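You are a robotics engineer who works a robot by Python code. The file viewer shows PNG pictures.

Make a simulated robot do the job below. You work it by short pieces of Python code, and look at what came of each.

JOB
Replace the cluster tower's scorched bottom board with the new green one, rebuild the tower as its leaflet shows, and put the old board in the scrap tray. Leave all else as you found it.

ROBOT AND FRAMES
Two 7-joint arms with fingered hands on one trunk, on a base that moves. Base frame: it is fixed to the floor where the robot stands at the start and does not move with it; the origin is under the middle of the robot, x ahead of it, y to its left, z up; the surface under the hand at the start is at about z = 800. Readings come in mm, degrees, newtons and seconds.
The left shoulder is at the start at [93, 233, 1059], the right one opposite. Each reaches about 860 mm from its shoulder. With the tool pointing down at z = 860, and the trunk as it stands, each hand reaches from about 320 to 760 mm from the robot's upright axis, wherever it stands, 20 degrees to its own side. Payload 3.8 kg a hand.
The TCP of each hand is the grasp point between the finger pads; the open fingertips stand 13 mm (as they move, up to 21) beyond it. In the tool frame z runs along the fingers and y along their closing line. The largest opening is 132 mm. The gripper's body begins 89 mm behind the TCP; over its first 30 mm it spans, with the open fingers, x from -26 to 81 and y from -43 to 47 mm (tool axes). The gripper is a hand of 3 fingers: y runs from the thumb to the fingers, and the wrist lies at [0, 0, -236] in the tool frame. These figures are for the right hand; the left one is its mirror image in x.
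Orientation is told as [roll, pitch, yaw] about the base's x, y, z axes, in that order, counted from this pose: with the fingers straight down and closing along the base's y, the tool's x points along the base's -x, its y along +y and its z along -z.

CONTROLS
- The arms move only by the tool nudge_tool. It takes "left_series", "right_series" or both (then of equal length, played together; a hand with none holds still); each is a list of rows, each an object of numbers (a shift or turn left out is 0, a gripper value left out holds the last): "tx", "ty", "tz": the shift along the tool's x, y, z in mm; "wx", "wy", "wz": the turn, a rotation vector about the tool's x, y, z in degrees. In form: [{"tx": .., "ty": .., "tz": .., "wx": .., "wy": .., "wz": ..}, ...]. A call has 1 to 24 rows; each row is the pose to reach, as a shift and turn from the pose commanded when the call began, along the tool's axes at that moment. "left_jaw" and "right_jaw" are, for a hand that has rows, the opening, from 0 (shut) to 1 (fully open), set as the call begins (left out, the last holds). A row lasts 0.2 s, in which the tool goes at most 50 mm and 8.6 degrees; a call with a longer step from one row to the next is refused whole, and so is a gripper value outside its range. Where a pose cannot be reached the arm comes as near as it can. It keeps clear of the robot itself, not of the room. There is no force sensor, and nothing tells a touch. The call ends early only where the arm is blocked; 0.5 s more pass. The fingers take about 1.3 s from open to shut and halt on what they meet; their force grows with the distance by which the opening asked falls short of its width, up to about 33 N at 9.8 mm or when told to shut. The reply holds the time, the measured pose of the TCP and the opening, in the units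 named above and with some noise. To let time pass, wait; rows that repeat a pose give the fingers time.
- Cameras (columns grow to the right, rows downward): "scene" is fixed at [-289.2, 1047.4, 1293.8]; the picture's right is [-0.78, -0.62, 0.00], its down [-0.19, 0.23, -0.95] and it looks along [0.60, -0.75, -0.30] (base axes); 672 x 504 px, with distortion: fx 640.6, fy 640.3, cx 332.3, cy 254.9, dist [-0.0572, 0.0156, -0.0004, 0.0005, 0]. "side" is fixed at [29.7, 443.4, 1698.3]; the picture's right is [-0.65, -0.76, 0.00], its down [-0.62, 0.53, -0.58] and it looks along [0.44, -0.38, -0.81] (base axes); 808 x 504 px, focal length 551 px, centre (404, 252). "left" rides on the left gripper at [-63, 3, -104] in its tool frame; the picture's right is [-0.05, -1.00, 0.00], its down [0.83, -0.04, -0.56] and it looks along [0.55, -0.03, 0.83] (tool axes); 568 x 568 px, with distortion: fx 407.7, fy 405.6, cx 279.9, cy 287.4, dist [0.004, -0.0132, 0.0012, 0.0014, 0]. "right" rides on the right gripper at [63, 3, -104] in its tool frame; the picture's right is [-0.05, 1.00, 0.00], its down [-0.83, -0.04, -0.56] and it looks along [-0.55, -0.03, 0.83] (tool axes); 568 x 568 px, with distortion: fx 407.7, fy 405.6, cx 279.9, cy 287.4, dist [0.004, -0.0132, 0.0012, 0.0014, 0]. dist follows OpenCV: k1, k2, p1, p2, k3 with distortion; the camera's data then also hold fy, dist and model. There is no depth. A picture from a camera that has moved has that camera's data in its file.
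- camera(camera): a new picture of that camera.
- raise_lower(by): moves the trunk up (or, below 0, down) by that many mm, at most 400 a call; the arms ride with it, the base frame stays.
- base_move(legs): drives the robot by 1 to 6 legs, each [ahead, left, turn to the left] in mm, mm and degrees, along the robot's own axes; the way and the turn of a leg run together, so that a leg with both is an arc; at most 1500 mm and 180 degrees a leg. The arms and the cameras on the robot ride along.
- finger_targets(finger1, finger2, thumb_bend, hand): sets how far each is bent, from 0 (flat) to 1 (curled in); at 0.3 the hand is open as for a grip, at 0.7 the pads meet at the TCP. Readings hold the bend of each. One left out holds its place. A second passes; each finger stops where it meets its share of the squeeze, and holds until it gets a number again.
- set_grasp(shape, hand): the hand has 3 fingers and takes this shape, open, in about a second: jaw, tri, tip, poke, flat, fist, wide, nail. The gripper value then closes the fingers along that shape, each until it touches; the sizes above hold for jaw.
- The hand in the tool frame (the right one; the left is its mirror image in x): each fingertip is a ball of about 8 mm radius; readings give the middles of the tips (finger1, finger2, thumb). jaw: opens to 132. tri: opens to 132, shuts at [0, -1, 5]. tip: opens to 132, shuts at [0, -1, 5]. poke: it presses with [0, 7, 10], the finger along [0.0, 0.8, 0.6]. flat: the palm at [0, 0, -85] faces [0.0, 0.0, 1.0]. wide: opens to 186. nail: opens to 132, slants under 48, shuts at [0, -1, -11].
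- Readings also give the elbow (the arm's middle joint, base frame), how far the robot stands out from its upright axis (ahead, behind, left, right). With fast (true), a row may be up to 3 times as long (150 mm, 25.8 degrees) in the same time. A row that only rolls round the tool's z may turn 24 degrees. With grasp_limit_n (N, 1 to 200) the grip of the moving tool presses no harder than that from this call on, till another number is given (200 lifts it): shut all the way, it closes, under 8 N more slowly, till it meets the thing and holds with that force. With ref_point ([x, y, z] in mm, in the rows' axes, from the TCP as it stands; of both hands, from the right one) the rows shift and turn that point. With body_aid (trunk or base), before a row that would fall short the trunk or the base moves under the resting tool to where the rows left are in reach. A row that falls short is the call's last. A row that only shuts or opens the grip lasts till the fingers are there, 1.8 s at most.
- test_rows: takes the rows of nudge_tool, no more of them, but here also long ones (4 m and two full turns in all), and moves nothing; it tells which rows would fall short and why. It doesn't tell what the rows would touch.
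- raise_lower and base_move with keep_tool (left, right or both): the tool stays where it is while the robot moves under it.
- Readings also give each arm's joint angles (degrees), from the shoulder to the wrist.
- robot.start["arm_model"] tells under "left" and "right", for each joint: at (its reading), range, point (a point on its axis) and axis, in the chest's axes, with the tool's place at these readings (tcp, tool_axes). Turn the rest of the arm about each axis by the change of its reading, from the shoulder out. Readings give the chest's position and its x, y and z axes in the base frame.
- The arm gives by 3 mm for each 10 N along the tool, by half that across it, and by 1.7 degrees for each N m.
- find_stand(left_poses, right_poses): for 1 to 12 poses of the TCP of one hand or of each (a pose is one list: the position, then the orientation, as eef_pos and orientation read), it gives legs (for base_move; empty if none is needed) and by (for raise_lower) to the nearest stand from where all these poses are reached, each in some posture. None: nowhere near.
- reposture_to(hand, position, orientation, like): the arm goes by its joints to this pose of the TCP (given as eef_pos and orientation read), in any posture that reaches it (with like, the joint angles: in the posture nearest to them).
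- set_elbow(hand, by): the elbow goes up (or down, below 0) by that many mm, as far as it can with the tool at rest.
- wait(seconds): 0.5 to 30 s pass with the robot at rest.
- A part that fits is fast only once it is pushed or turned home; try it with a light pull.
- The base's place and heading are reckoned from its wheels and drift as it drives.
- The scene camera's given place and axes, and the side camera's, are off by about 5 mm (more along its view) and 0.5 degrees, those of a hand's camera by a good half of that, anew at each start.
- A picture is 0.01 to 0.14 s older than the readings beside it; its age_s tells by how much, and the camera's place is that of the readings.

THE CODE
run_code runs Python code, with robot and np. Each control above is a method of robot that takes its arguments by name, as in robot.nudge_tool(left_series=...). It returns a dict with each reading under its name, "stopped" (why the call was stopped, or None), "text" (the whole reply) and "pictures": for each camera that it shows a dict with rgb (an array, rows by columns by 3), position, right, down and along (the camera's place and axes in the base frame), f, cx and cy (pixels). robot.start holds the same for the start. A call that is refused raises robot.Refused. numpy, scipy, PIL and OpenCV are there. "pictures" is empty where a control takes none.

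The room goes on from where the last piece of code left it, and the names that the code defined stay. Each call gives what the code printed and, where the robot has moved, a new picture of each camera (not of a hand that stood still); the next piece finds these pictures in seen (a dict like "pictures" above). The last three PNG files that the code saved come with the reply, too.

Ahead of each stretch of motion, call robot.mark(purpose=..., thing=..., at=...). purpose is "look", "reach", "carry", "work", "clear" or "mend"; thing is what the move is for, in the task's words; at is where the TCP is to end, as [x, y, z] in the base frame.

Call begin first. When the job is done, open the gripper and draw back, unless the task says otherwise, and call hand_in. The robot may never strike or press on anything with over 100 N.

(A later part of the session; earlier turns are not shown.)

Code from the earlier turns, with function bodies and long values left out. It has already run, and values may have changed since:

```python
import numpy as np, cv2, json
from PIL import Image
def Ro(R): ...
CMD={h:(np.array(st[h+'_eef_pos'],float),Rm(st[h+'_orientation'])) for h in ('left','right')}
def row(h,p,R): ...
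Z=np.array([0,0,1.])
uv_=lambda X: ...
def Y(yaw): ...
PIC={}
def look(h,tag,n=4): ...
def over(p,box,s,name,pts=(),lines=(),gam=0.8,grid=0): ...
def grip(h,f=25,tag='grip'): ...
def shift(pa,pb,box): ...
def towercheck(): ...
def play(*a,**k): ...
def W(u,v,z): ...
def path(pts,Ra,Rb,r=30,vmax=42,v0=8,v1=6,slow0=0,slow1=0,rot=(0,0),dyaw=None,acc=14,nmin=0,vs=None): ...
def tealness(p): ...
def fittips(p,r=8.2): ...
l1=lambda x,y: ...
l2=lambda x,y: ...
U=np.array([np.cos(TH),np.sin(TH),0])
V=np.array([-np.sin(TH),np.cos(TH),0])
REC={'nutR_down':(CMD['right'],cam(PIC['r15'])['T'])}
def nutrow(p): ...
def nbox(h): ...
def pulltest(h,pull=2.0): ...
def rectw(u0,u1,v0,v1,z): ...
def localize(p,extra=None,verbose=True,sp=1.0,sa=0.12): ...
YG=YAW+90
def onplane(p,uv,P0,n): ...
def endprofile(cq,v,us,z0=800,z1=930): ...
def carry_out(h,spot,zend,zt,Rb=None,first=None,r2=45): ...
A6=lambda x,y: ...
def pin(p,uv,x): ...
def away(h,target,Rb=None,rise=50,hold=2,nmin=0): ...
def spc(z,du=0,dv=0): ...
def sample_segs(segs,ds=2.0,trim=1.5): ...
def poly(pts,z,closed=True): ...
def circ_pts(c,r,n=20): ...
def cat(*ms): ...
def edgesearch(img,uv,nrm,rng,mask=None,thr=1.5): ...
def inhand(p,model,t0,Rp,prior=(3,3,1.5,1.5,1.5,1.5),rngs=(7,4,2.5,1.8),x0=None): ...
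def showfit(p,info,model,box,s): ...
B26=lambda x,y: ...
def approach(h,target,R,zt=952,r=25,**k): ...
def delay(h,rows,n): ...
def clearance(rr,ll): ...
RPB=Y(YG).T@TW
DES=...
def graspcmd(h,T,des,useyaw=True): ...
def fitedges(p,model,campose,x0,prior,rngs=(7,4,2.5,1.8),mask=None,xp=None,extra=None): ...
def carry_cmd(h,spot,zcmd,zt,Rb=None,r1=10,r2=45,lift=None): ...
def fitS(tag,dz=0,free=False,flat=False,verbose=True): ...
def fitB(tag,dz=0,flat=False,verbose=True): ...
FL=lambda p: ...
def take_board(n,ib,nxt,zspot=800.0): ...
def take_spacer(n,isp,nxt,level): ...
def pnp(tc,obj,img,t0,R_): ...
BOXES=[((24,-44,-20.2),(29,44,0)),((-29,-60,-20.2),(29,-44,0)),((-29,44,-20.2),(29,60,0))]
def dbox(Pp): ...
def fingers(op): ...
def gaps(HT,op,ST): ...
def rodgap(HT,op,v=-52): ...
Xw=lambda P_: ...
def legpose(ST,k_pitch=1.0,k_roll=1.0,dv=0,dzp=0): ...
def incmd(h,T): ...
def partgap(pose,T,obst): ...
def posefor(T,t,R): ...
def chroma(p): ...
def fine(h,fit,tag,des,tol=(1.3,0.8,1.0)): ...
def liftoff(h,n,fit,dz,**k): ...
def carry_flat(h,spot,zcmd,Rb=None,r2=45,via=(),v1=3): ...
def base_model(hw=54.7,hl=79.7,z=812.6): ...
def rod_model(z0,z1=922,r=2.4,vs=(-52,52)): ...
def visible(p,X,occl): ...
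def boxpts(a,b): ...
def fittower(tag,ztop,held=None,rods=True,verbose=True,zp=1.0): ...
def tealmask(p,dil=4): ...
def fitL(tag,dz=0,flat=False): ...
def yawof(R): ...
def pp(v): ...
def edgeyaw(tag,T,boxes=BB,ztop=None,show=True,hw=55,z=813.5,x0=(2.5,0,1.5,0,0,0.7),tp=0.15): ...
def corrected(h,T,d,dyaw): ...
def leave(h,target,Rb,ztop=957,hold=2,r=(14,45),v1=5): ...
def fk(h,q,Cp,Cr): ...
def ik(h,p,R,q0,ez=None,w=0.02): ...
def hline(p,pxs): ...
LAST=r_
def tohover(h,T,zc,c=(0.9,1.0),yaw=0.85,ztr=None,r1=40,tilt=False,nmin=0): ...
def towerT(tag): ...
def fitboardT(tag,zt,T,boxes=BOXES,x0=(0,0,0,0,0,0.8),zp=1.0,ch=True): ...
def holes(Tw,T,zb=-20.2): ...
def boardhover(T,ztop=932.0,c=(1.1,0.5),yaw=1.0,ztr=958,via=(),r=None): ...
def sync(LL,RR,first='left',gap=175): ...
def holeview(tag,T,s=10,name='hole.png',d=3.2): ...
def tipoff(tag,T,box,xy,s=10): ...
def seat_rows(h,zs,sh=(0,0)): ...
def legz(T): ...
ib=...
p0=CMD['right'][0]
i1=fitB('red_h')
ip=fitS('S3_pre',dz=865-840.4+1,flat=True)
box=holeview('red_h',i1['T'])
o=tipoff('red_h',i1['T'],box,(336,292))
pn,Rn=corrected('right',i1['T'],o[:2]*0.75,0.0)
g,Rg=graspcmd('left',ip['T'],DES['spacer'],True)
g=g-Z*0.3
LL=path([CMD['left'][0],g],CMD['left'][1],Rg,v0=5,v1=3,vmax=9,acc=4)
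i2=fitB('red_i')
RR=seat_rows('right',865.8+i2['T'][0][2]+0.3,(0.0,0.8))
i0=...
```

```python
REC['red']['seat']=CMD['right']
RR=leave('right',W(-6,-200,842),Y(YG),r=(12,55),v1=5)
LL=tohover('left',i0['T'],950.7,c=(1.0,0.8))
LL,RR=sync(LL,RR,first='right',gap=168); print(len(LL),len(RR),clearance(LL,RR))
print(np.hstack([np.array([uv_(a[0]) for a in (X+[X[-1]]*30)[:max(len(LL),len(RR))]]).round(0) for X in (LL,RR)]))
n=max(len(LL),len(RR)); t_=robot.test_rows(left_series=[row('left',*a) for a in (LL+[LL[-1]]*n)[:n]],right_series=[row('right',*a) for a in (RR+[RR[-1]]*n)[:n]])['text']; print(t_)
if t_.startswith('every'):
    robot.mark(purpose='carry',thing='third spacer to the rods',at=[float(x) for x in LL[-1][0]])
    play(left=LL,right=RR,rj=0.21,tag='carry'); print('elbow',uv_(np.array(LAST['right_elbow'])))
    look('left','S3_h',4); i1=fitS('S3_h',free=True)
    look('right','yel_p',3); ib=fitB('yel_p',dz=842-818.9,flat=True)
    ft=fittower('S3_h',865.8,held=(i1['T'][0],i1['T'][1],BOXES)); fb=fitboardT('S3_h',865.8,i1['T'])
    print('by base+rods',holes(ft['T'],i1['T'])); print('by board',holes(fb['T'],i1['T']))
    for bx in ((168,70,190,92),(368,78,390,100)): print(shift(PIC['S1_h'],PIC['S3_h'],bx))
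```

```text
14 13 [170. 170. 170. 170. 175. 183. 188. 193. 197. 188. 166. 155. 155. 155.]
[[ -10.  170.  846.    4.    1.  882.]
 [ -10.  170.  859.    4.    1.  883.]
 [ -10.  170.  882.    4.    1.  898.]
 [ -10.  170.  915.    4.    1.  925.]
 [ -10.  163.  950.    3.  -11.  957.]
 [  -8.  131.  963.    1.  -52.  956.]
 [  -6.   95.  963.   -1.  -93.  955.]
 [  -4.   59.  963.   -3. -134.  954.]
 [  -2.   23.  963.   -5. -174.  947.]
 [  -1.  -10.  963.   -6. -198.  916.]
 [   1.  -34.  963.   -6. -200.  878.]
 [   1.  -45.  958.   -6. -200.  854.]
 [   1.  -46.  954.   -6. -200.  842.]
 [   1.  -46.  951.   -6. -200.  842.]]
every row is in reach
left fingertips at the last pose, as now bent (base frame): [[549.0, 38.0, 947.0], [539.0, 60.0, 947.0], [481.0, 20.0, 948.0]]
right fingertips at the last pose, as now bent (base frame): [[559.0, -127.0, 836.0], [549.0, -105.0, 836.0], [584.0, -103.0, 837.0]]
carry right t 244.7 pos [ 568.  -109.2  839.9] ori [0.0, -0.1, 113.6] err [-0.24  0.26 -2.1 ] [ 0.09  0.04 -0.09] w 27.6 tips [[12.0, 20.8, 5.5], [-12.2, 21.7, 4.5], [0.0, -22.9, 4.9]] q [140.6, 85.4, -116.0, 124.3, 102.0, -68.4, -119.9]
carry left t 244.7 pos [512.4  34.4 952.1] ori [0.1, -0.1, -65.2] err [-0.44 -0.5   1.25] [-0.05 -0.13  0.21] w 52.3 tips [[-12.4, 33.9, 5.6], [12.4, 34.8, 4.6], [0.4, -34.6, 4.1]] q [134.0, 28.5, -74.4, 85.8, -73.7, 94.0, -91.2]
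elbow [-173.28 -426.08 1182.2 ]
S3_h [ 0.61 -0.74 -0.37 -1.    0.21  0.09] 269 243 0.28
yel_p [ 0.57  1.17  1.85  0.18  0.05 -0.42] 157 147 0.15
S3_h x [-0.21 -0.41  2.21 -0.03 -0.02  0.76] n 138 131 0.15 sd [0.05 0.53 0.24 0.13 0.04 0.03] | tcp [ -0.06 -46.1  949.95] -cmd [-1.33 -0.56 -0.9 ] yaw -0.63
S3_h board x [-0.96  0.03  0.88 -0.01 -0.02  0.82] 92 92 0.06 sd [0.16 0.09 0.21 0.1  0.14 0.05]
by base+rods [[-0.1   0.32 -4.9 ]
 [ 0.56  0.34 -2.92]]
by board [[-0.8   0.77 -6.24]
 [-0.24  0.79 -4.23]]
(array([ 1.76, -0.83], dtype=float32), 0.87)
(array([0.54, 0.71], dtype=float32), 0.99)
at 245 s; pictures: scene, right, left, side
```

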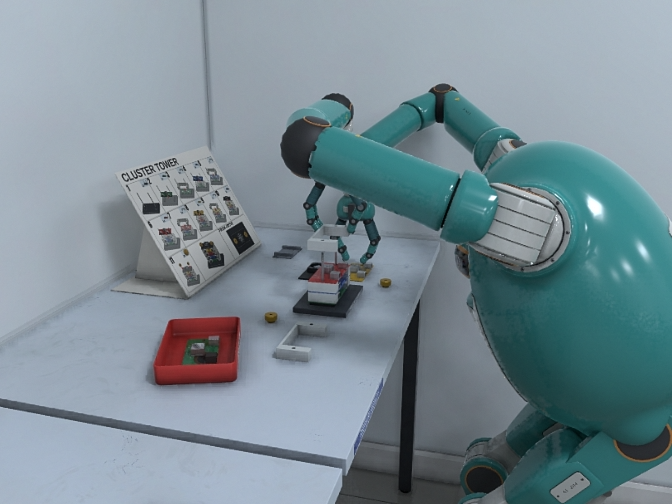

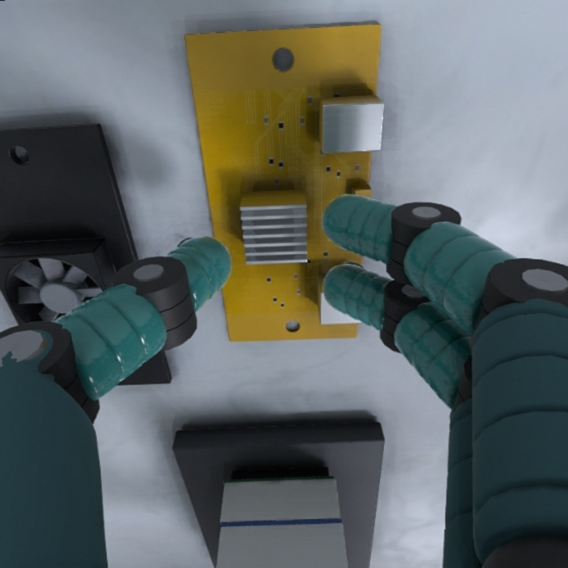

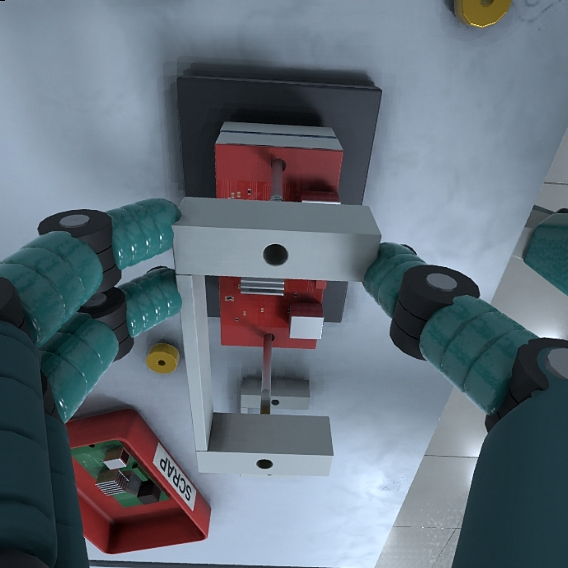

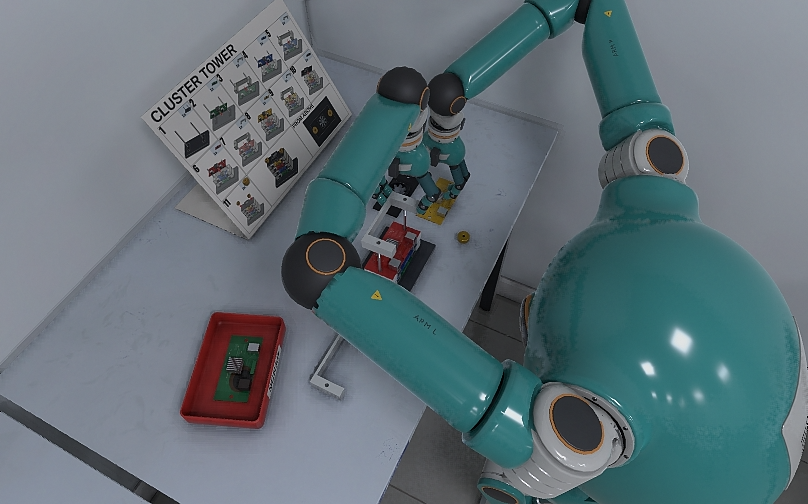

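```python
pn,Rn=corrected('left',i1['T'],(-0.2,0.6),-0.35)
g,Rg=graspcmd('right',ib['T'],DES['board'],True); g=g-V*0.4-Z*0.5; print(uv_(g),yawof(Rg))
p0,Ra=CMD['right']; RR=path([p0,np.r_[g[:2],p0[2]-5],g],Ra,Rg,r=3,v0=5,v1=3,vmax=8,acc=4,rot=(0,14))
robot.mark(purpose='carry',thing='third spacer onto the rods',at=[float(x) for x in pn-Z*12])
play(left=[(pn-Z*1.5,Rn),(pn-Z*4,Rn),(pn-Z*8,Rn),(pn-Z*12,Rn)],right=RR,tag='thread')
look('left','S3_i',4); i2=fitS('S3_i',free=True)
look('right','yel_g',3); ib=fitB('yel_g',flat=True)
```

```text
[  -5.43 -199.26  820.25] 113.27102248350863
thread right t 245.8 pos [ 569.1 -109.   818.4] ori [0.0, 0.0, 113.2] err [ 0.63 -0.44 -1.85] [ 0.   -0.   -0.07] w 27.6 tips [[12.0, 20.8, 5.5], [-12.2, 21.7, 4.5], [0.0, -22.9, 4.9]] q [137.6, 84.2, -116.5, 124.1, 99.4, -65.7, -118.4]
thread left t 245.8 pos [512.4  34.9 939.6] ori [0.0, -0.1, -65.7] err [ 0.25 -0.35  0.75] [-0.09 -0.04  0.06] w 52.3 tips [[-12.4, 33.9, 5.6], [12.4, 34.8, 4.6], [0.4, -34.6, 4.1]] q [132.9, 28.5, -74.9, 86.9, -74.7, 93.0, -91.3]
S3_i [ 0.6  -0.75 -0.35 -1.    0.26  0.12] 271 243 0.26
yel_g [-0.53  1.07  0.52  0.15  0.09  0.11] 158 146 0.15
at 246 s; pictures: scene, right, left, side
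```

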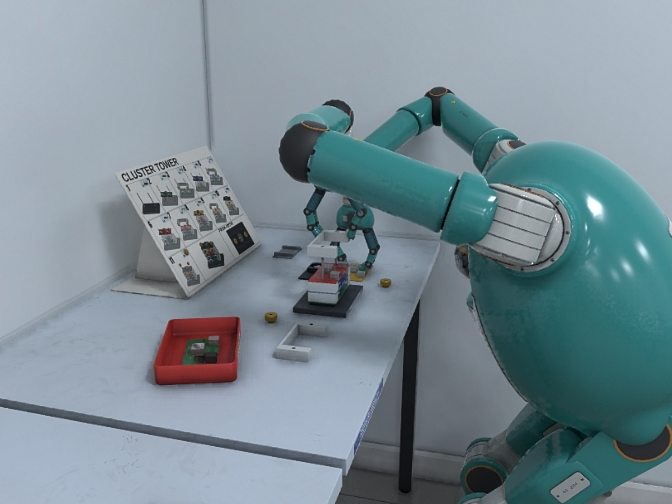

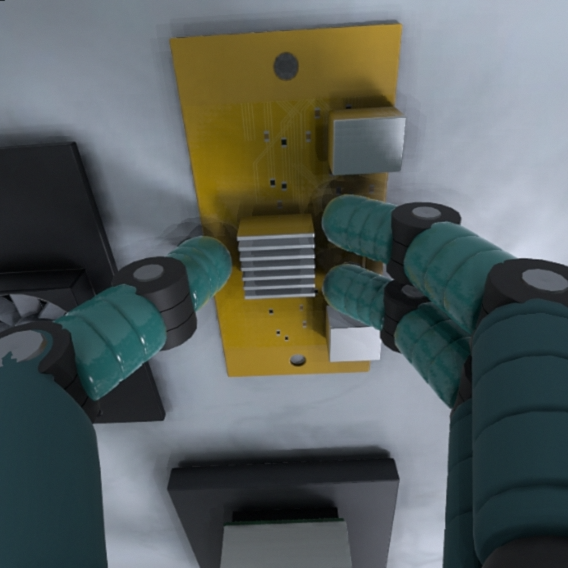

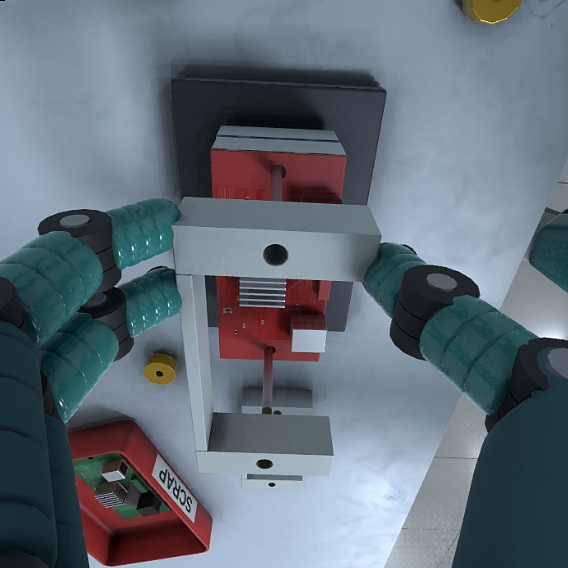

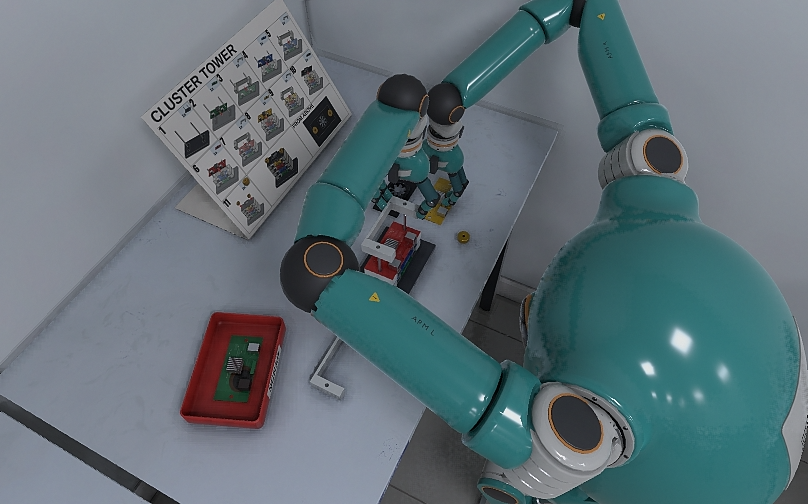

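```python
REC['S3']['thread']=CMD['left']
LL=seat_rows('left',886.0+legz(i2['T'])+0.0,(-0.2,0.0)); print(LL[-1][0])
pr_,Rr=CMD['right']
robot.mark(purpose='carry',thing='third spacer down onto the red board',at=[float(x) for x in LL[-1][0]])
play(left=LL,right=[(pr_+V*0.9-U*0.2,Rr)],tag='seat')
look('left','S3_s',4); i3=fitS('S3_s')
look('right','yel_g',3); ib=fitB('yel_g',flat=True)
if (np.abs(ib['x'][:3])<(1.3,0.8,1.0)).all():
    robot.mark(purpose='reach',thing='yellow board',at=[float(x) for x in CMD['right'][0]])
    grip('right',15); look('right','yel_c',3); ib=fitB('yel_c')
```

```text
[511.97  35.17 885.54]
seat right t 247.3 pos [ 569.1 -107.5  821.1] ori [0.0, 0.0, 113.2] err [1.18 0.31 0.85] [ 0.   -0.   -0.07] w 27.6 tips [[12.0, 20.8, 5.5], [-12.2, 21.7, 4.5], [0.0, -22.9, 4.9]] q [137.7, 84.0, -116.4, 124.0, 99.5, -65.7, -118.4]
seat left t 247.3 pos [511.6  34.1 887.2] ori [0.1, -0.2, -65.8] err [-0.37 -1.07  1.66] [-0.14 -0.17 -0.04] w 52.3 tips [[-12.4, 33.9, 5.6], [11.9, 34.3, 5.2], [0.4, -34.6, 4.1]] q [128.3, 27.7, -77.7, 89.6, -79.2, 88.7, -89.7]
S3_s [ 0.77 -0.4  -0.41 -0.23  0.37  0.19] 226 216 0.24
yel_g [-1.16 -0.26 -0.59  0.11  0.14  0.1 ] 159 145 0.16
grip right t 248.5 pos [ 569.1 -107.6  821.1] ori [0.0, 0.0, 113.2] err [1.18 0.21 0.85] [ 0.   -0.   -0.07] w 18.2 tips [[11.9, 16.3, 5.7], [-11.5, 17.9, 5.2], [0.7, -16.8, 4.2]] q [137.7, 84.1, -116.4, 124.0, 99.5, -65.7, -118.4]
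yel_c [-0.57 -0.18 -0.04  0.1  -0.91 -0.7 ] 153 143 0.15
at 249 s; pictures: scene, right, left, side
```

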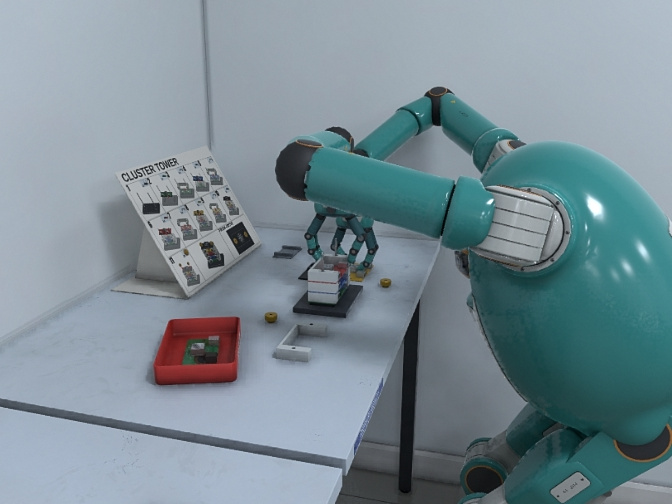

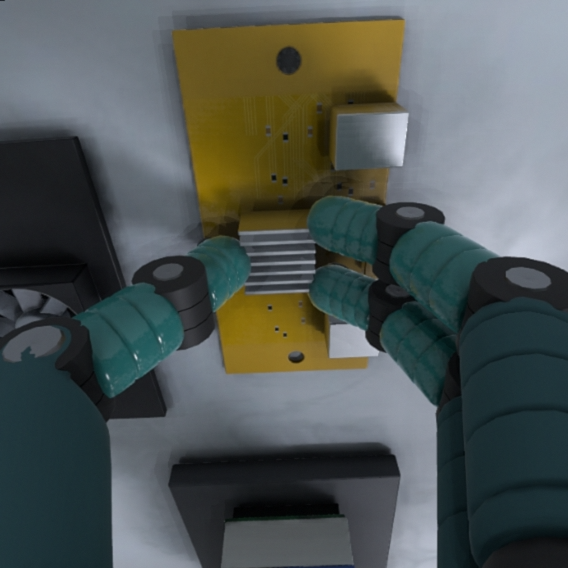

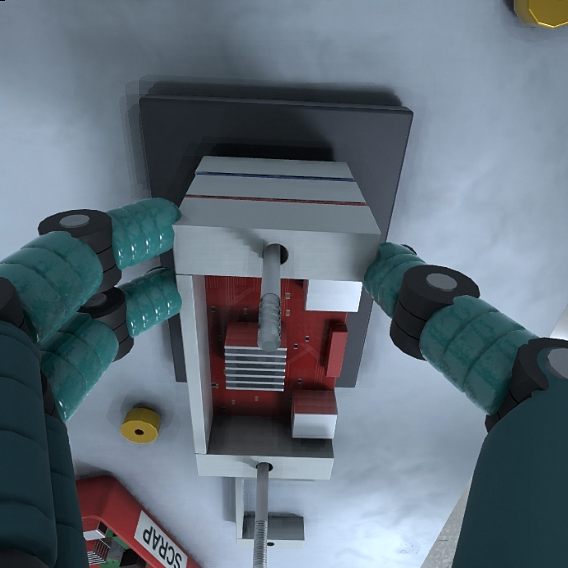

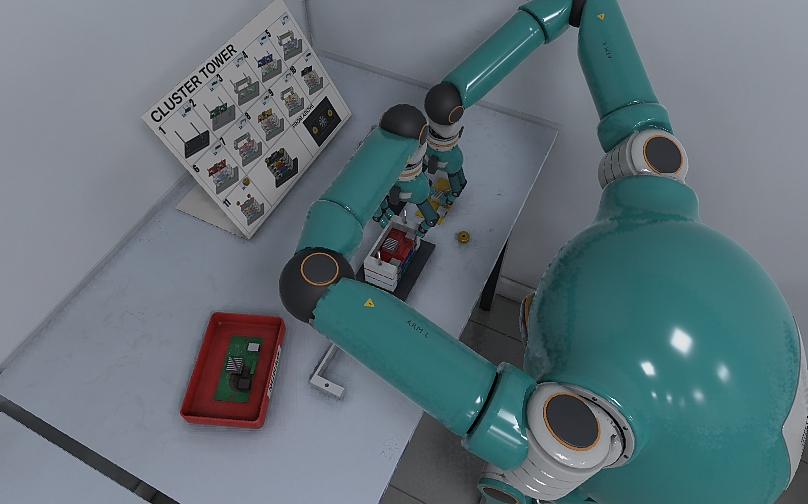

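```python
REC['S3']['seat']=CMD['left']
p0=CMD['right'][0]
RR=boardhover(ib['T'],ztop=932.5,c=(0.0,0.3),via=[np.r_[p0[:2],959]],ztr=959,r=[48,7])
LL=leave('left',W(-10,169.3,845),Y(-66.0),r=(12,45),v1=5)
RR=delay('right',RR,2); print(len(LL),len(RR),clearance(LL,RR))
print(np.hstack([np.array([uv_(a[0]) for a in (X+[X[-1]]*30)[:max(len(LL),len(RR))]]).round(0) for X in (LL,RR)]))
assert clearance(LL,RR).min()>=152
robot.mark(purpose='carry',thing='yellow board to the rods',at=[float(x) for x in RR[-1][0]])
play(left=LL,right=RR,lj=0.53,tag='carry')
look('right','yel_h',4); i1=fitB('yel_h')
look('left','S4_pre',3); ip=fitS('S4_pre',dz=845-820.2+0.5,flat=True)
box=holeview('yel_h',i1['T'])
print('board yaw',yawof(PIC['yel_h']['tcp'][1])-YG+i1['x'][5])
```

```text
13 16 [154. 154. 154. 154. 172. 214. 253. 273. 280. 272. 238. 206. 183. 170. 169. 169.]
[[   1.  -45.  886.   -6. -198.  820.]
 [   1.  -45.  886.   -6. -198.  820.]
 [   1.  -45.  901.   -6. -198.  826.]
 [   1.  -45.  930.   -6. -198.  839.]
 [  -0.  -27.  957.   -6. -198.  861.]
 [  -2.   15.  956.   -6. -198.  893.]
 [  -4.   57.  955.   -6. -196.  929.]
 [  -7.   99.  954.   -4. -174.  955.]
 [  -9.  141.  951.   -3. -139.  959.]
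 [ -10.  168.  922.   -1. -104.  959.]
 [ -10.  169.  883.    1.  -68.  959.]
 [ -10.  169.  857.    3.  -36.  959.]
 [ -10.  169.  845.    4.  -13.  959.]
 [ -10.  169.  845.    5.   -0.  956.]
 [ -10.  169.  845.    5.    1.  952.]
 [ -10.  169.  845.    5.    1.  949.]]
carry right t 252.9 pos [497.7  77.8 948.7] ori [0.1, 0.1, 115.4] err [ 0.3  -0.74 -0.64] [-0.13  0.05  0.01] w 17.1 tips [[11.1, 15.7, 3.8], [-12.0, 14.8, 4.9], [0.5, -15.3, 3.0]] q [148.0, 54.7, -99.5, 107.5, 119.3, -77.4, -105.3]
carry left t 252.9 pos [415.  225.7 844.6] ori [0.1, -0.1, -65.8] err [-1.2  -1.42 -0.4 ] [-0.05 -0.13  0.2 ] w 69.1 tips [[-11.7, 42.6, 5.8], [11.8, 42.4, 4.7], [0.0, -43.5, 3.9]] q [114.9, 64.1, -77.1, 121.2, -83.8, 85.1, -96.8]
yel_h [-0.26 -0.02  0.11 -0.12 -1.69 -1.54] 143 131 0.12
S4_pre [ 0.21  0.81  0.74  0.29 -0.03 -0.06] 250 248 0.2
board yaw 0.16944634671194203
at 253 s; pictures: scene, right, left, side, hole.png
```

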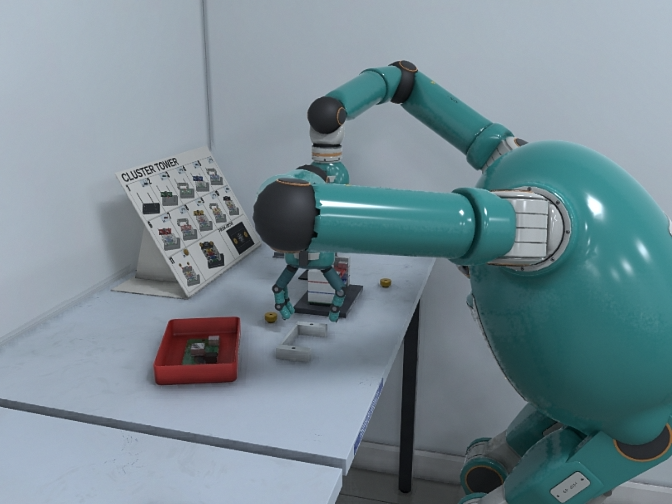

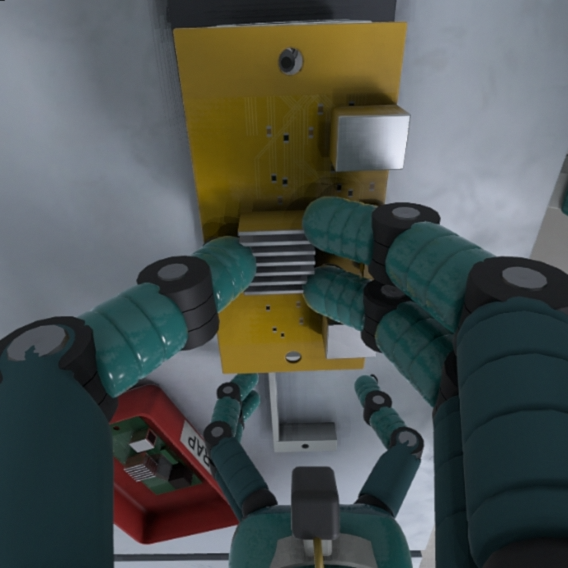

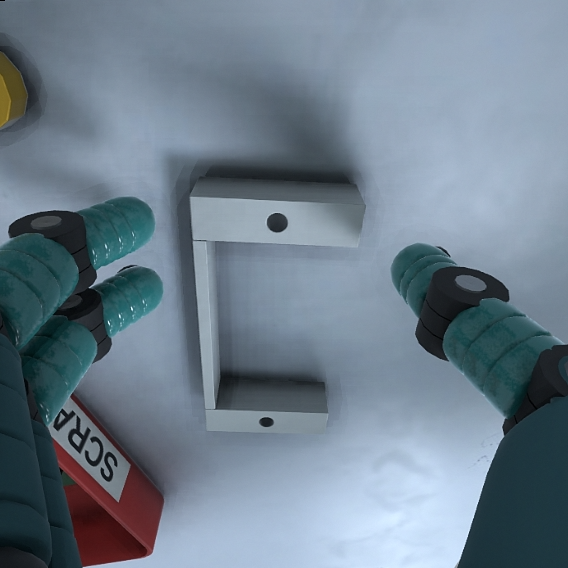

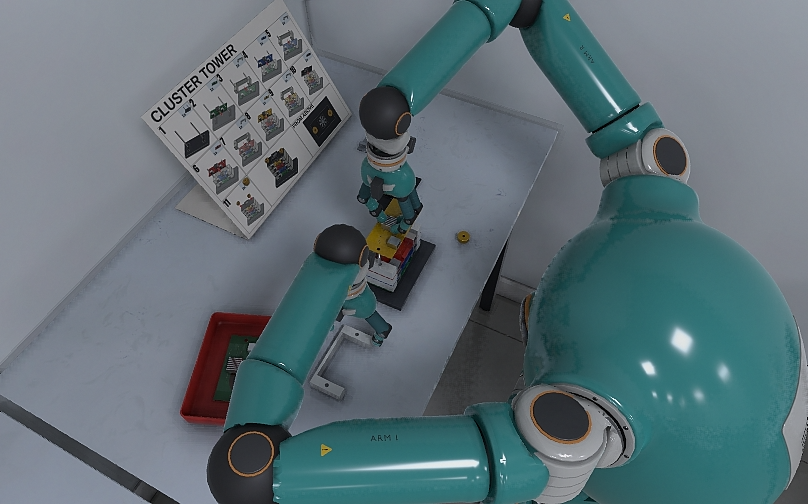

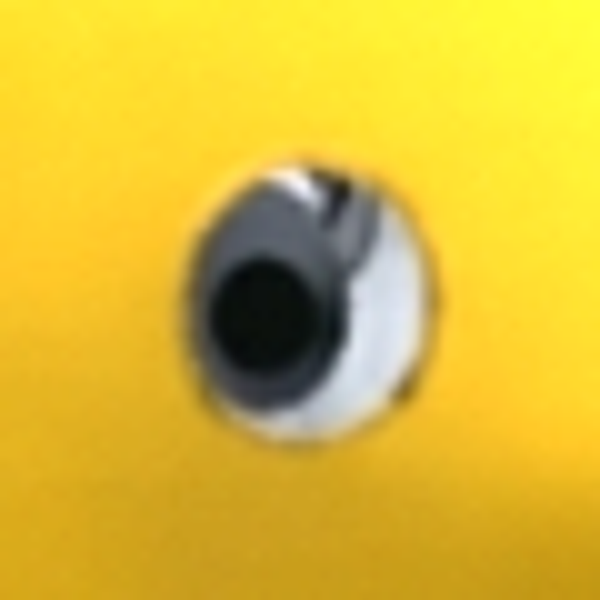

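```python
o=tipoff('yel_h',i1['T'],box,(263,316))
dy=0.72; d=np.array([o[0]-52*np.radians(dy),o[1]]); print(d)
pn,Rn=corrected('right',i1['T'],d*0.9,dy)
g,Rg=graspcmd('left',ip['T'],DES['spacer'],True); g=g-Z*0.8-V*0.2; print(uv_(g),yawof(Rg))
LL=path([CMD['left'][0],g],CMD['left'][1],Rg,v0=5,v1=3,vmax=9,acc=4)
robot.mark(purpose='carry',thing='yellow board onto the rods',at=[float(x) for x in pn-Z*11])
play(right=[(pn-Z*0.8,Rn),(pn-Z*3,Rn),(pn-Z*7,Rn),(pn-Z*11,Rn)],left=LL,tag='thread')
look('right','yel_i',4); i2=fitB('yel_i')
look('left','S4_g',3); i0=fitS('S4_g',flat=True)
Image.fromarray(np.hstack([over(PIC['yel_i'],(246,20,326,100),6,None),over(PIC['yel_i'],(255,320,335,400),6,None)])).save('hole.png')
```

```text
tip from hole [ 0.87  0.71 -6.9 ] at plane [ 1.03  0.69 -1.  ]
[0.38 0.69]
[ -9.85 169.91 819.64] -66.05943662017313
thread right t 254.2 pos [497.3  79.6 937.4] ori [0.2, 0.3, 116.1] err [-0.14  0.31 -0.94] [-0.36  0.05 -0.01] w 17.1 tips [[11.1, 15.7, 3.8], [-12.0, 14.8, 4.9], [0.5, -15.3, 3.0]] q [148.2, 54.2, -100.8, 108.0, 118.9, -75.8, -105.8]
thread left t 254.2 pos [415.6 227.4 820.3] ori [0.1, -0.1, -65.8] err [-0.5  -0.34  0.66] [-0.05 -0.13  0.26] w 69.1 tips [[-11.7, 42.6, 5.8], [11.8, 42.4, 4.7], [0.0, -43.5, 3.9]] q [112.6, 63.7, -78.3, 121.6, -86.9, 83.5, -96.4]
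yel_i [-0.22 -0.06  0.16 -0.15 -1.89 -1.57] 145 135 0.17
S4_g [ 0.64 -0.78  0.36  0.23  0.02 -0.06] 249 245 0.25
at 254 s; pictures: scene, right, left, side, hole.png
```

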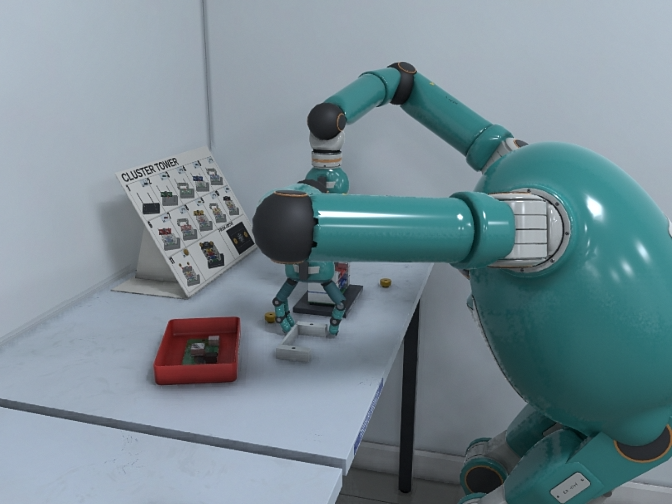

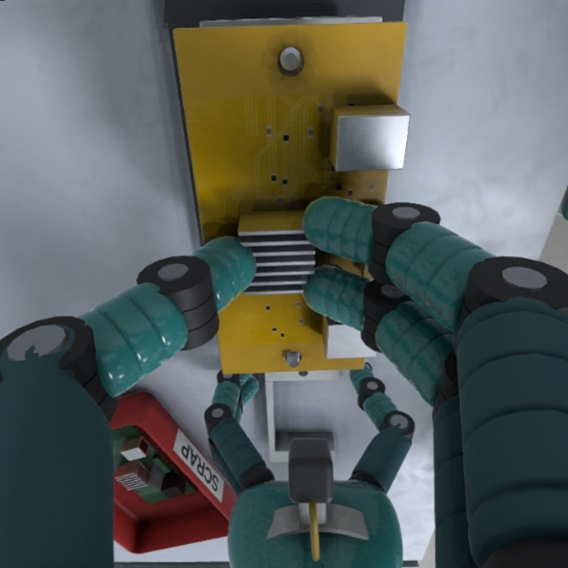

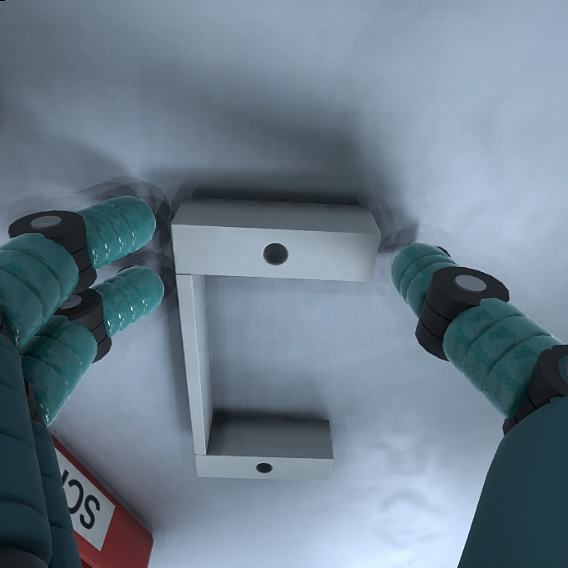

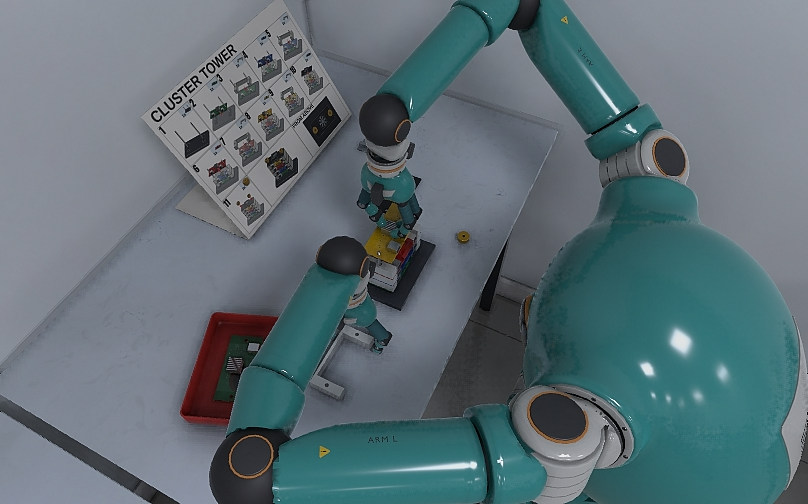

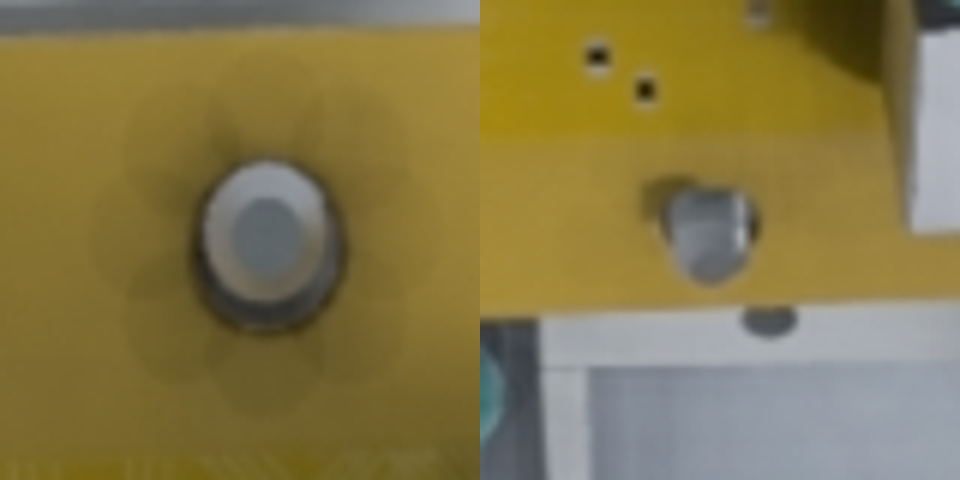

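```python
REC['yellow']['thread']=CMD['right']
RR=seat_rows('right',887.9+i2['T'][0][2]+0.0,(0.0,-0.4))
robot.mark(purpose='carry',thing='yellow board down onto the spacer',at=[float(x) for x in RR[-1][0]])
play(right=RR,tag='seat')
look('right','yel_s',4); i3=fitB('yel_s')
look('left','S4_g',3); i0=fitS('S4_g',flat=True)
if (np.abs(i0['x'][:3])<(1.3,0.95,1.2)).all():
    robot.mark(purpose='reach',thing='last spacer',at=[float(x) for x in CMD['left'][0]])
    grip('left',22); look('left','S4_c',3); i0=fitS('S4_c')
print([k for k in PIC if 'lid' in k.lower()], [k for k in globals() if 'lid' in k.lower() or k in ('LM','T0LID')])
```

```text
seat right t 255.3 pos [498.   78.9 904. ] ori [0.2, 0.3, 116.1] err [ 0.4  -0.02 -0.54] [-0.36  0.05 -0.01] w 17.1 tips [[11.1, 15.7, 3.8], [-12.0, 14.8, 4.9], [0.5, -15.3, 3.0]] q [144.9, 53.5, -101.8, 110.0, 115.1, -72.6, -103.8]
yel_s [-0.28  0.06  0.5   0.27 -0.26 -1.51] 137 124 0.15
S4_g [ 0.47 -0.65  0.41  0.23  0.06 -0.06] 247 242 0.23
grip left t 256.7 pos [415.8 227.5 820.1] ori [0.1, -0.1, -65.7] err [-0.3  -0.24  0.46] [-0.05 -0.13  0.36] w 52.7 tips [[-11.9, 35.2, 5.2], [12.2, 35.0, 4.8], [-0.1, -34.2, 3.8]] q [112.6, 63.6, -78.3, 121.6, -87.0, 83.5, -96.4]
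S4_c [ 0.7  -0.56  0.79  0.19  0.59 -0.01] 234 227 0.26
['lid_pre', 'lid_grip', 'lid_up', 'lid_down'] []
at 257 s; pictures: scene, right, left, side
```

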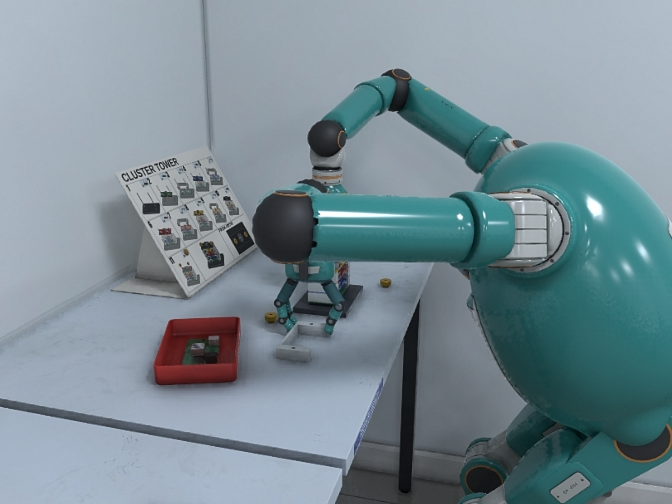

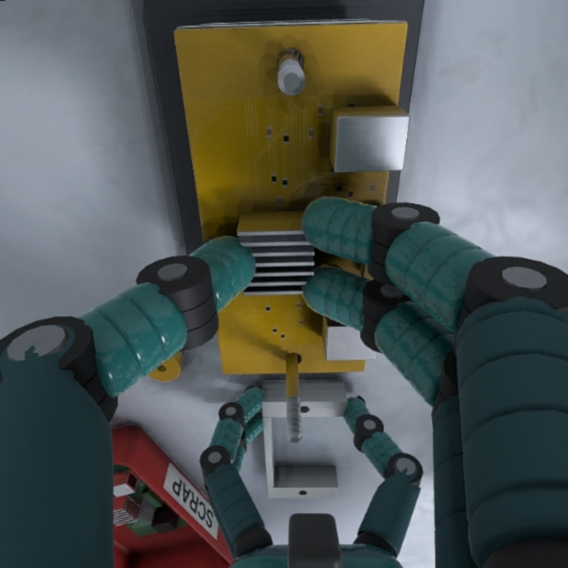

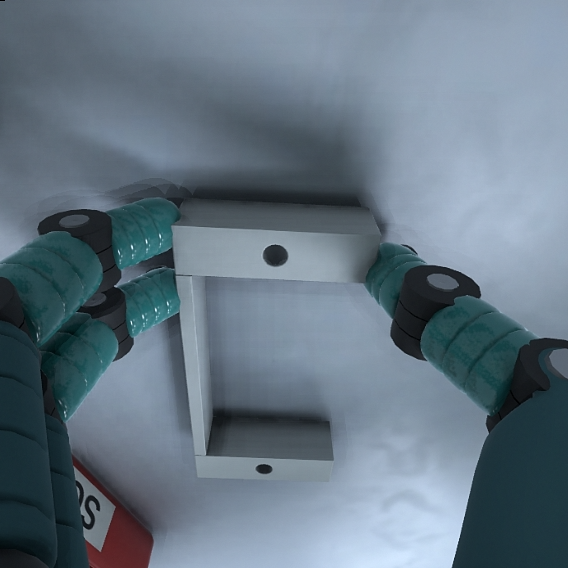

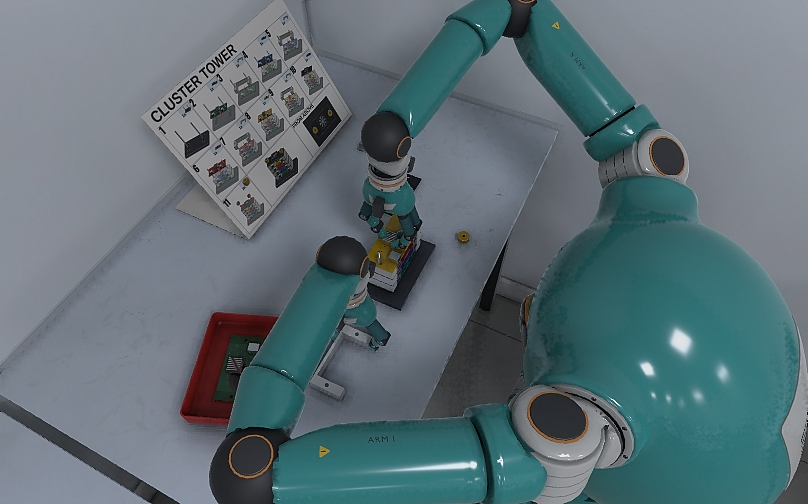

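```python
LM=sample_segs([((29,-60,0),(29,60,0)),((-29,-60,0),(-29,60,0)),((-29,60,0),(29,60,0)),((-29,-60,0),(29,-60,0))],ds=2)
def fitD(tag,dz=0,flat=False):
    x,i_=inhand(PIC[tag],LM,DES['lid'][0]+RPB@np.array([0,0,-dz]),RPB,prior=(3,3,2,0.3,0.3,1.5) if flat else (3,3,1.5,1.5,1.5,1.5))
    print(tag,x,i_['n'],i_['inl'],i_['med']); i_['x']=x; return i_
ims=[]
for t_ in ('lid_grip','lid_up','lid_down'):
    f_=fitD(t_); ims.append(showfit(PIC[t_],f_,LM,(130,0,440,420),1.5)); print(PIC[t_]['tips'])
Image.fromarray(np.hstack(ims)).save('fit.png')
```

```text
lid_grip [ 0.64 -0.35  0.3   0.81 -0.25  0.37] 136 112 0.16
[[ 11.8  25.6   5. ]
 [-11.8  24.5   5.1]
 [ -0.3 -26.4   4.5]]
lid_up [ 0.73  0.26 -0.2  -0.2  -0.52  0.22] 138 138 0.14
[[ 11.8  25.6   5. ]
 [-11.8  24.5   5.1]
 [ -0.3 -26.4   4.5]]
lid_down [ 0.79  0.35 -0.05  0.54 -0.39  0.24] 137 137 0.12
[[ 11.8  25.6   5. ]
 [-11.8  24.5   5.1]
 [ -1.1 -25.9   3.9]]
at 257 s; pictures: fit.png
```

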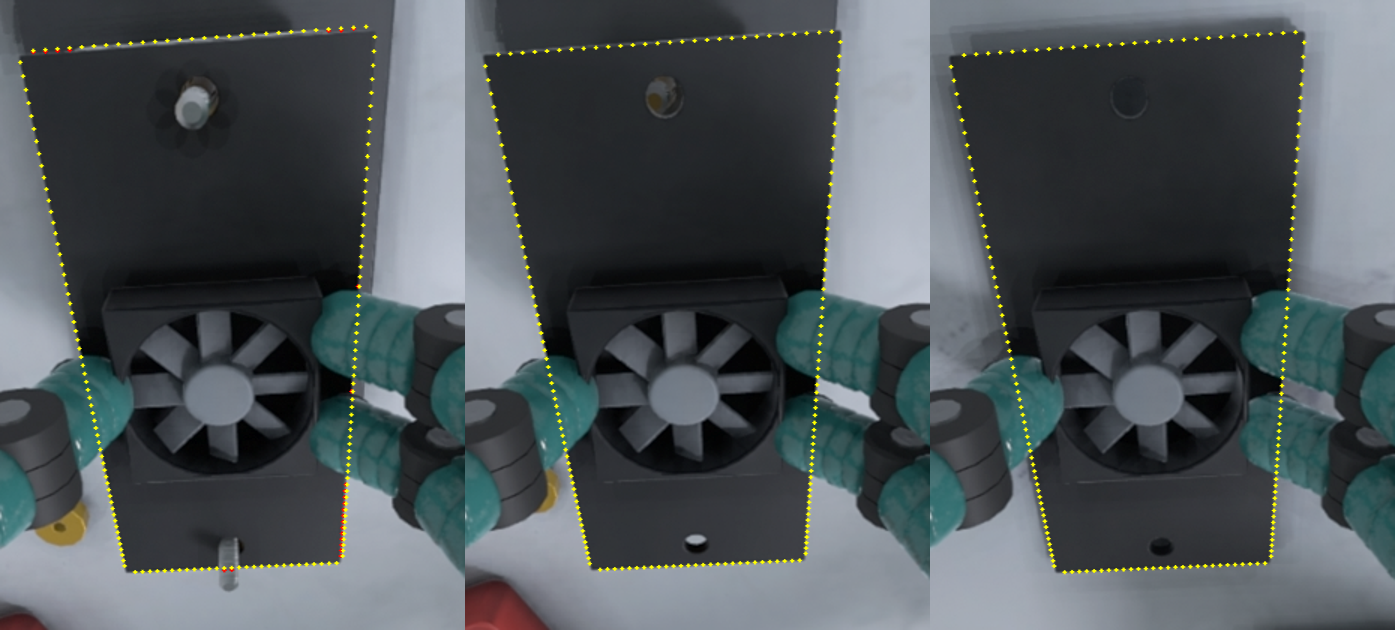

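```python
REC['yellow']['seat']=CMD['right']
RR=leave('right',W(78.8,-175.2,842),Y(YG),r=(12,55),v1=5)
LL=tohover('left',i0['T'],950.7,c=(1.0,1.0),yaw=0.6)
LL,RR=sync(LL,RR,first='right',gap=168); print(len(LL),len(RR),clearance(LL,RR))
print(np.hstack([np.array([uv_(a[0]) for a in (X+[X[-1]]*30)[:max(len(LL),len(RR))]]).round(0) for X in (LL,RR)]))
n=max(len(LL),len(RR)); t_=robot.test_rows(left_series=[row('left',*a) for a in (LL+[LL[-1]]*n)[:n]],right_series=[row('right',*a) for a in (RR+[RR[-1]]*n)[:n]])['text']; print(t_)
if t_.startswith('every'):
    robot.mark(purpose='carry',thing='last spacer to the rods',at=[float(x) for x in LL[-1][0]])
    play(left=LL,right=RR,rj=0.21,tag='carry'); print('elbow',uv_(np.array(LAST['right_elbow'])))
    look('left','S4_h',4); i1=fitS('S4_h',free=True)
    look('right','lid_p',3); ib=fitD('lid_p',dz=842-817.1,flat=True)
    ft=fittower('S4_h',887.9,held=(i1['T'][0],i1['T'][1],BOXES)); fb=fitboardT('S4_h',887.9,i1['T'])
    print('by base+rods',holes(ft['T'],i1['T'])); print('by board',holes(fb['T'],i1['T']))
    for bx in ((168,70,190,92),(368,78,390,100)): print(shift(PIC['S1_h'],PIC['S4_h'],bx))
```

```text
14 12 [170. 170. 170. 170. 203. 218. 223. 228. 218. 187. 164. 152. 151. 151.]
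[[ -10.  170.  825.    5.    1.  905.]
 [ -10.  170.  840.    5.    1.  905.]
 [ -10.  170.  865.    5.    1.  920.]
 [ -10.  170.  900.    5.    1.  949.]
 [ -10.  168.  937.   19.  -33.  956.]
 [  -8.  142.  961.   35.  -72.  955.]
 [  -6.  105.  962.   52. -110.  954.]
 [  -5.   67.  962.   68. -148.  949.]
 [  -3.   30.  962.   78. -173.  918.]
 [  -1.   -5.  962.   79. -175.  880.]
 [   1.  -31.  962.   79. -175.  854.]
 [   1.  -45.  958.   79. -175.  842.]
 [   1.  -45.  953.   79. -175.  842.]
 [   1.  -45.  950.   79. -175.  842.]]
every row is in reach
left fingertips at the last pose, as now bent (base frame): [[549.0, 38.0, 946.0], [539.0, 60.0, 946.0], [481.0, 21.0, 947.0]]
right fingertips at the last pose, as now bent (base frame): [[627.0, -70.0, 838.0], [618.0, -48.0, 837.0], [650.0, -47.0, 839.0]]
carry right t 260.0 pos [638.3 -52.  840.4] ori [0.0, 0.0, 113.5] err [ 2.37  0.68 -1.6 ] [ 0.   -0.   -0.19] w 28.9 tips [[11.4, 22.0, 4.5], [-12.2, 22.3, 5.2], [0.9, -22.3, 4.4]] q [134.8, 73.1, -109.6, 104.2, 107.2, -70.3, -127.6]
carry left t 260.0 pos [513.2  34.9 951.7] ori [0.1, -0.2, -65.7] err [ 0.42 -0.2   1.79] [-0.14 -0.17  0.01] w 52.1 tips [[-11.9, 35.2, 5.2], [12.2, 35.0, 4.8], [-0.1, -34.2, 3.8]] q [134.7, 28.8, -74.8, 86.0, -73.2, 93.7, -91.8]
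elbow [-115.72 -380.03 1168.9 ]
S4_h [ 0.76 -0.6  -0.16 -1.03  0.3   0.08] 271 250 0.27
lid_p [-0.72 -1.15  2.03  0.3   0.07  0.17] 132 131 0.09
S4_h x [ 0.2   2.02  2.14 -0.01 -0.02  0.82] n 94 90 0.12 sd [0.07 1.52 0.26 0.14 0.05 0.04] | tcp [  0.05 -47.53 949.26] -cmd [-1.24 -2.19 -0.64] yaw -0.85
S4_h board x [-0.52  0.22  0.48 -0.05 -0.05  0.86] 95 95 0.06 sd [0.11 0.06 0.18 0.1  0.14 0.05]
by base+rods [[-0.27  1.65 -4.46]
 [-0.56  1.68 -2.21]]
by board [[-0.98 -0.13 -6.09]
 [-1.35 -0.1  -3.91]]
(array([ 1.04, -0.95], dtype=float32), 0.87)
(array([ 0.86, -1.18], dtype=float32), 0.98)
at 260 s; pictures: scene, right, left, side
```

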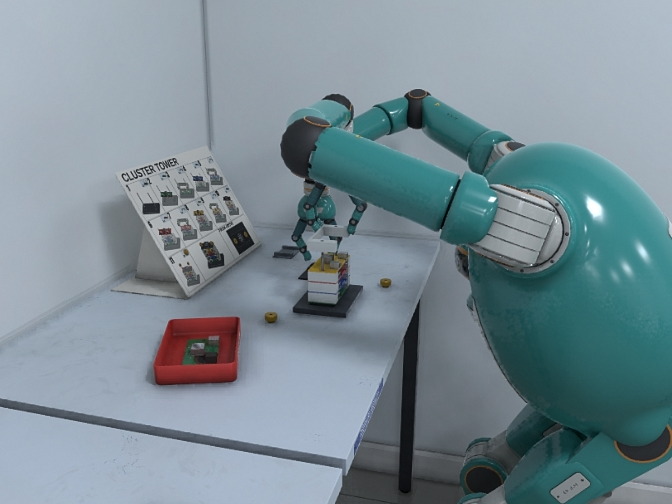

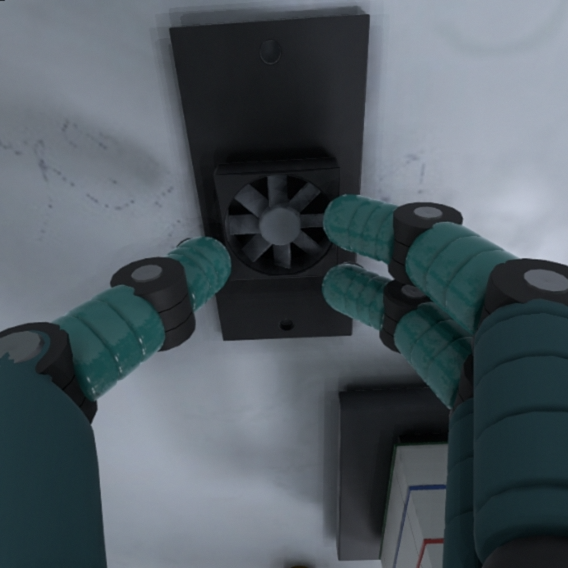

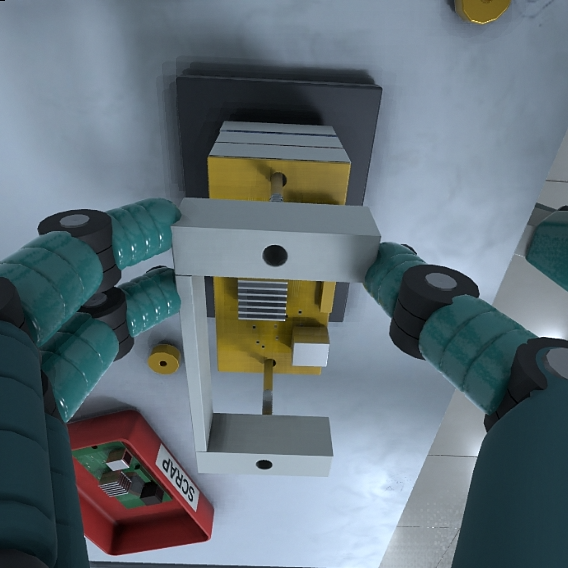

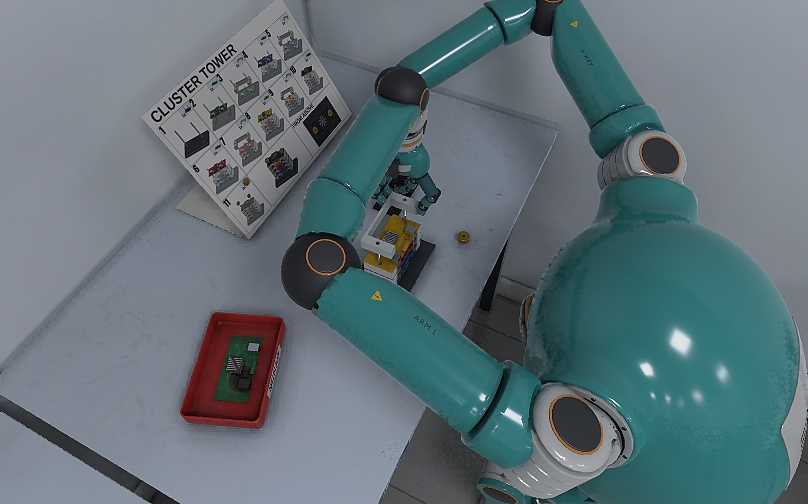

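```python
pn,Rn=corrected('left',i1['T'],(-0.6,0.0),0.1)
g,Rg=graspcmd('right',ib['T'],DES['lid'],True); g=g-Z*0.7; print(uv_(g),yawof(Rg))
p0,Ra=CMD['right']; RR=[CMD['right']]+path([p0,np.r_[g[:2],p0[2]-5],g],Ra,Rg,r=3,v0=5,v1=3,vmax=8,acc=4,rot=(0,14))
robot.mark(purpose='carry',thing='last spacer onto the rods',at=[float(x) for x in pn-Z*12])
play(left=[(pn-Z*1.5,Rn),(pn-Z*4,Rn),(pn-Z*8,Rn),(pn-Z*12,Rn)],right=RR,rj=0.38,tag='thread')
look('left','S4_i',4); i2=fitS('S4_i',free=True)
look('right','lid_g',3); ib=fitD('lid_g',flat=True)
```

```text
[  78.08 -176.35  818.43] 113.85876503133491
thread right t 261.3 pos [637.6 -53.5 818.6] ori [0.0, 0.1, 114.0] err [1.86 0.52 0.17] [-0.09 -0.04  0.14] w 50.2 tips [[11.7, 33.1, 5.2], [-12.4, 33.2, 4.7], [-0.4, -34.2, 4.3]] q [132.1, 72.6, -109.9, 104.5, 105.1, -67.9, -127.4]
thread left t 261.3 pos [511.8  35.3 938.1] ori [0.0, -0.2, -65.7] err [-0.5   0.41  0.19] [-0.18 -0.08 -0.09] w 52.1 tips [[-11.9, 35.2, 5.2], [12.2, 35.0, 4.8], [-0.1, -34.2, 3.8]] q [133.5, 28.6, -75.4, 87.0, -74.2, 92.7, -91.2]
S4_i [ 0.77 -0.56 -0.22 -1.02  0.27  0.04] 270 241 0.27
lid_g [-0.22  0.49 -0.24  0.28  0.12 -0.31] 151 149 0.15
at 261 s; pictures: scene, right, left, side
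```

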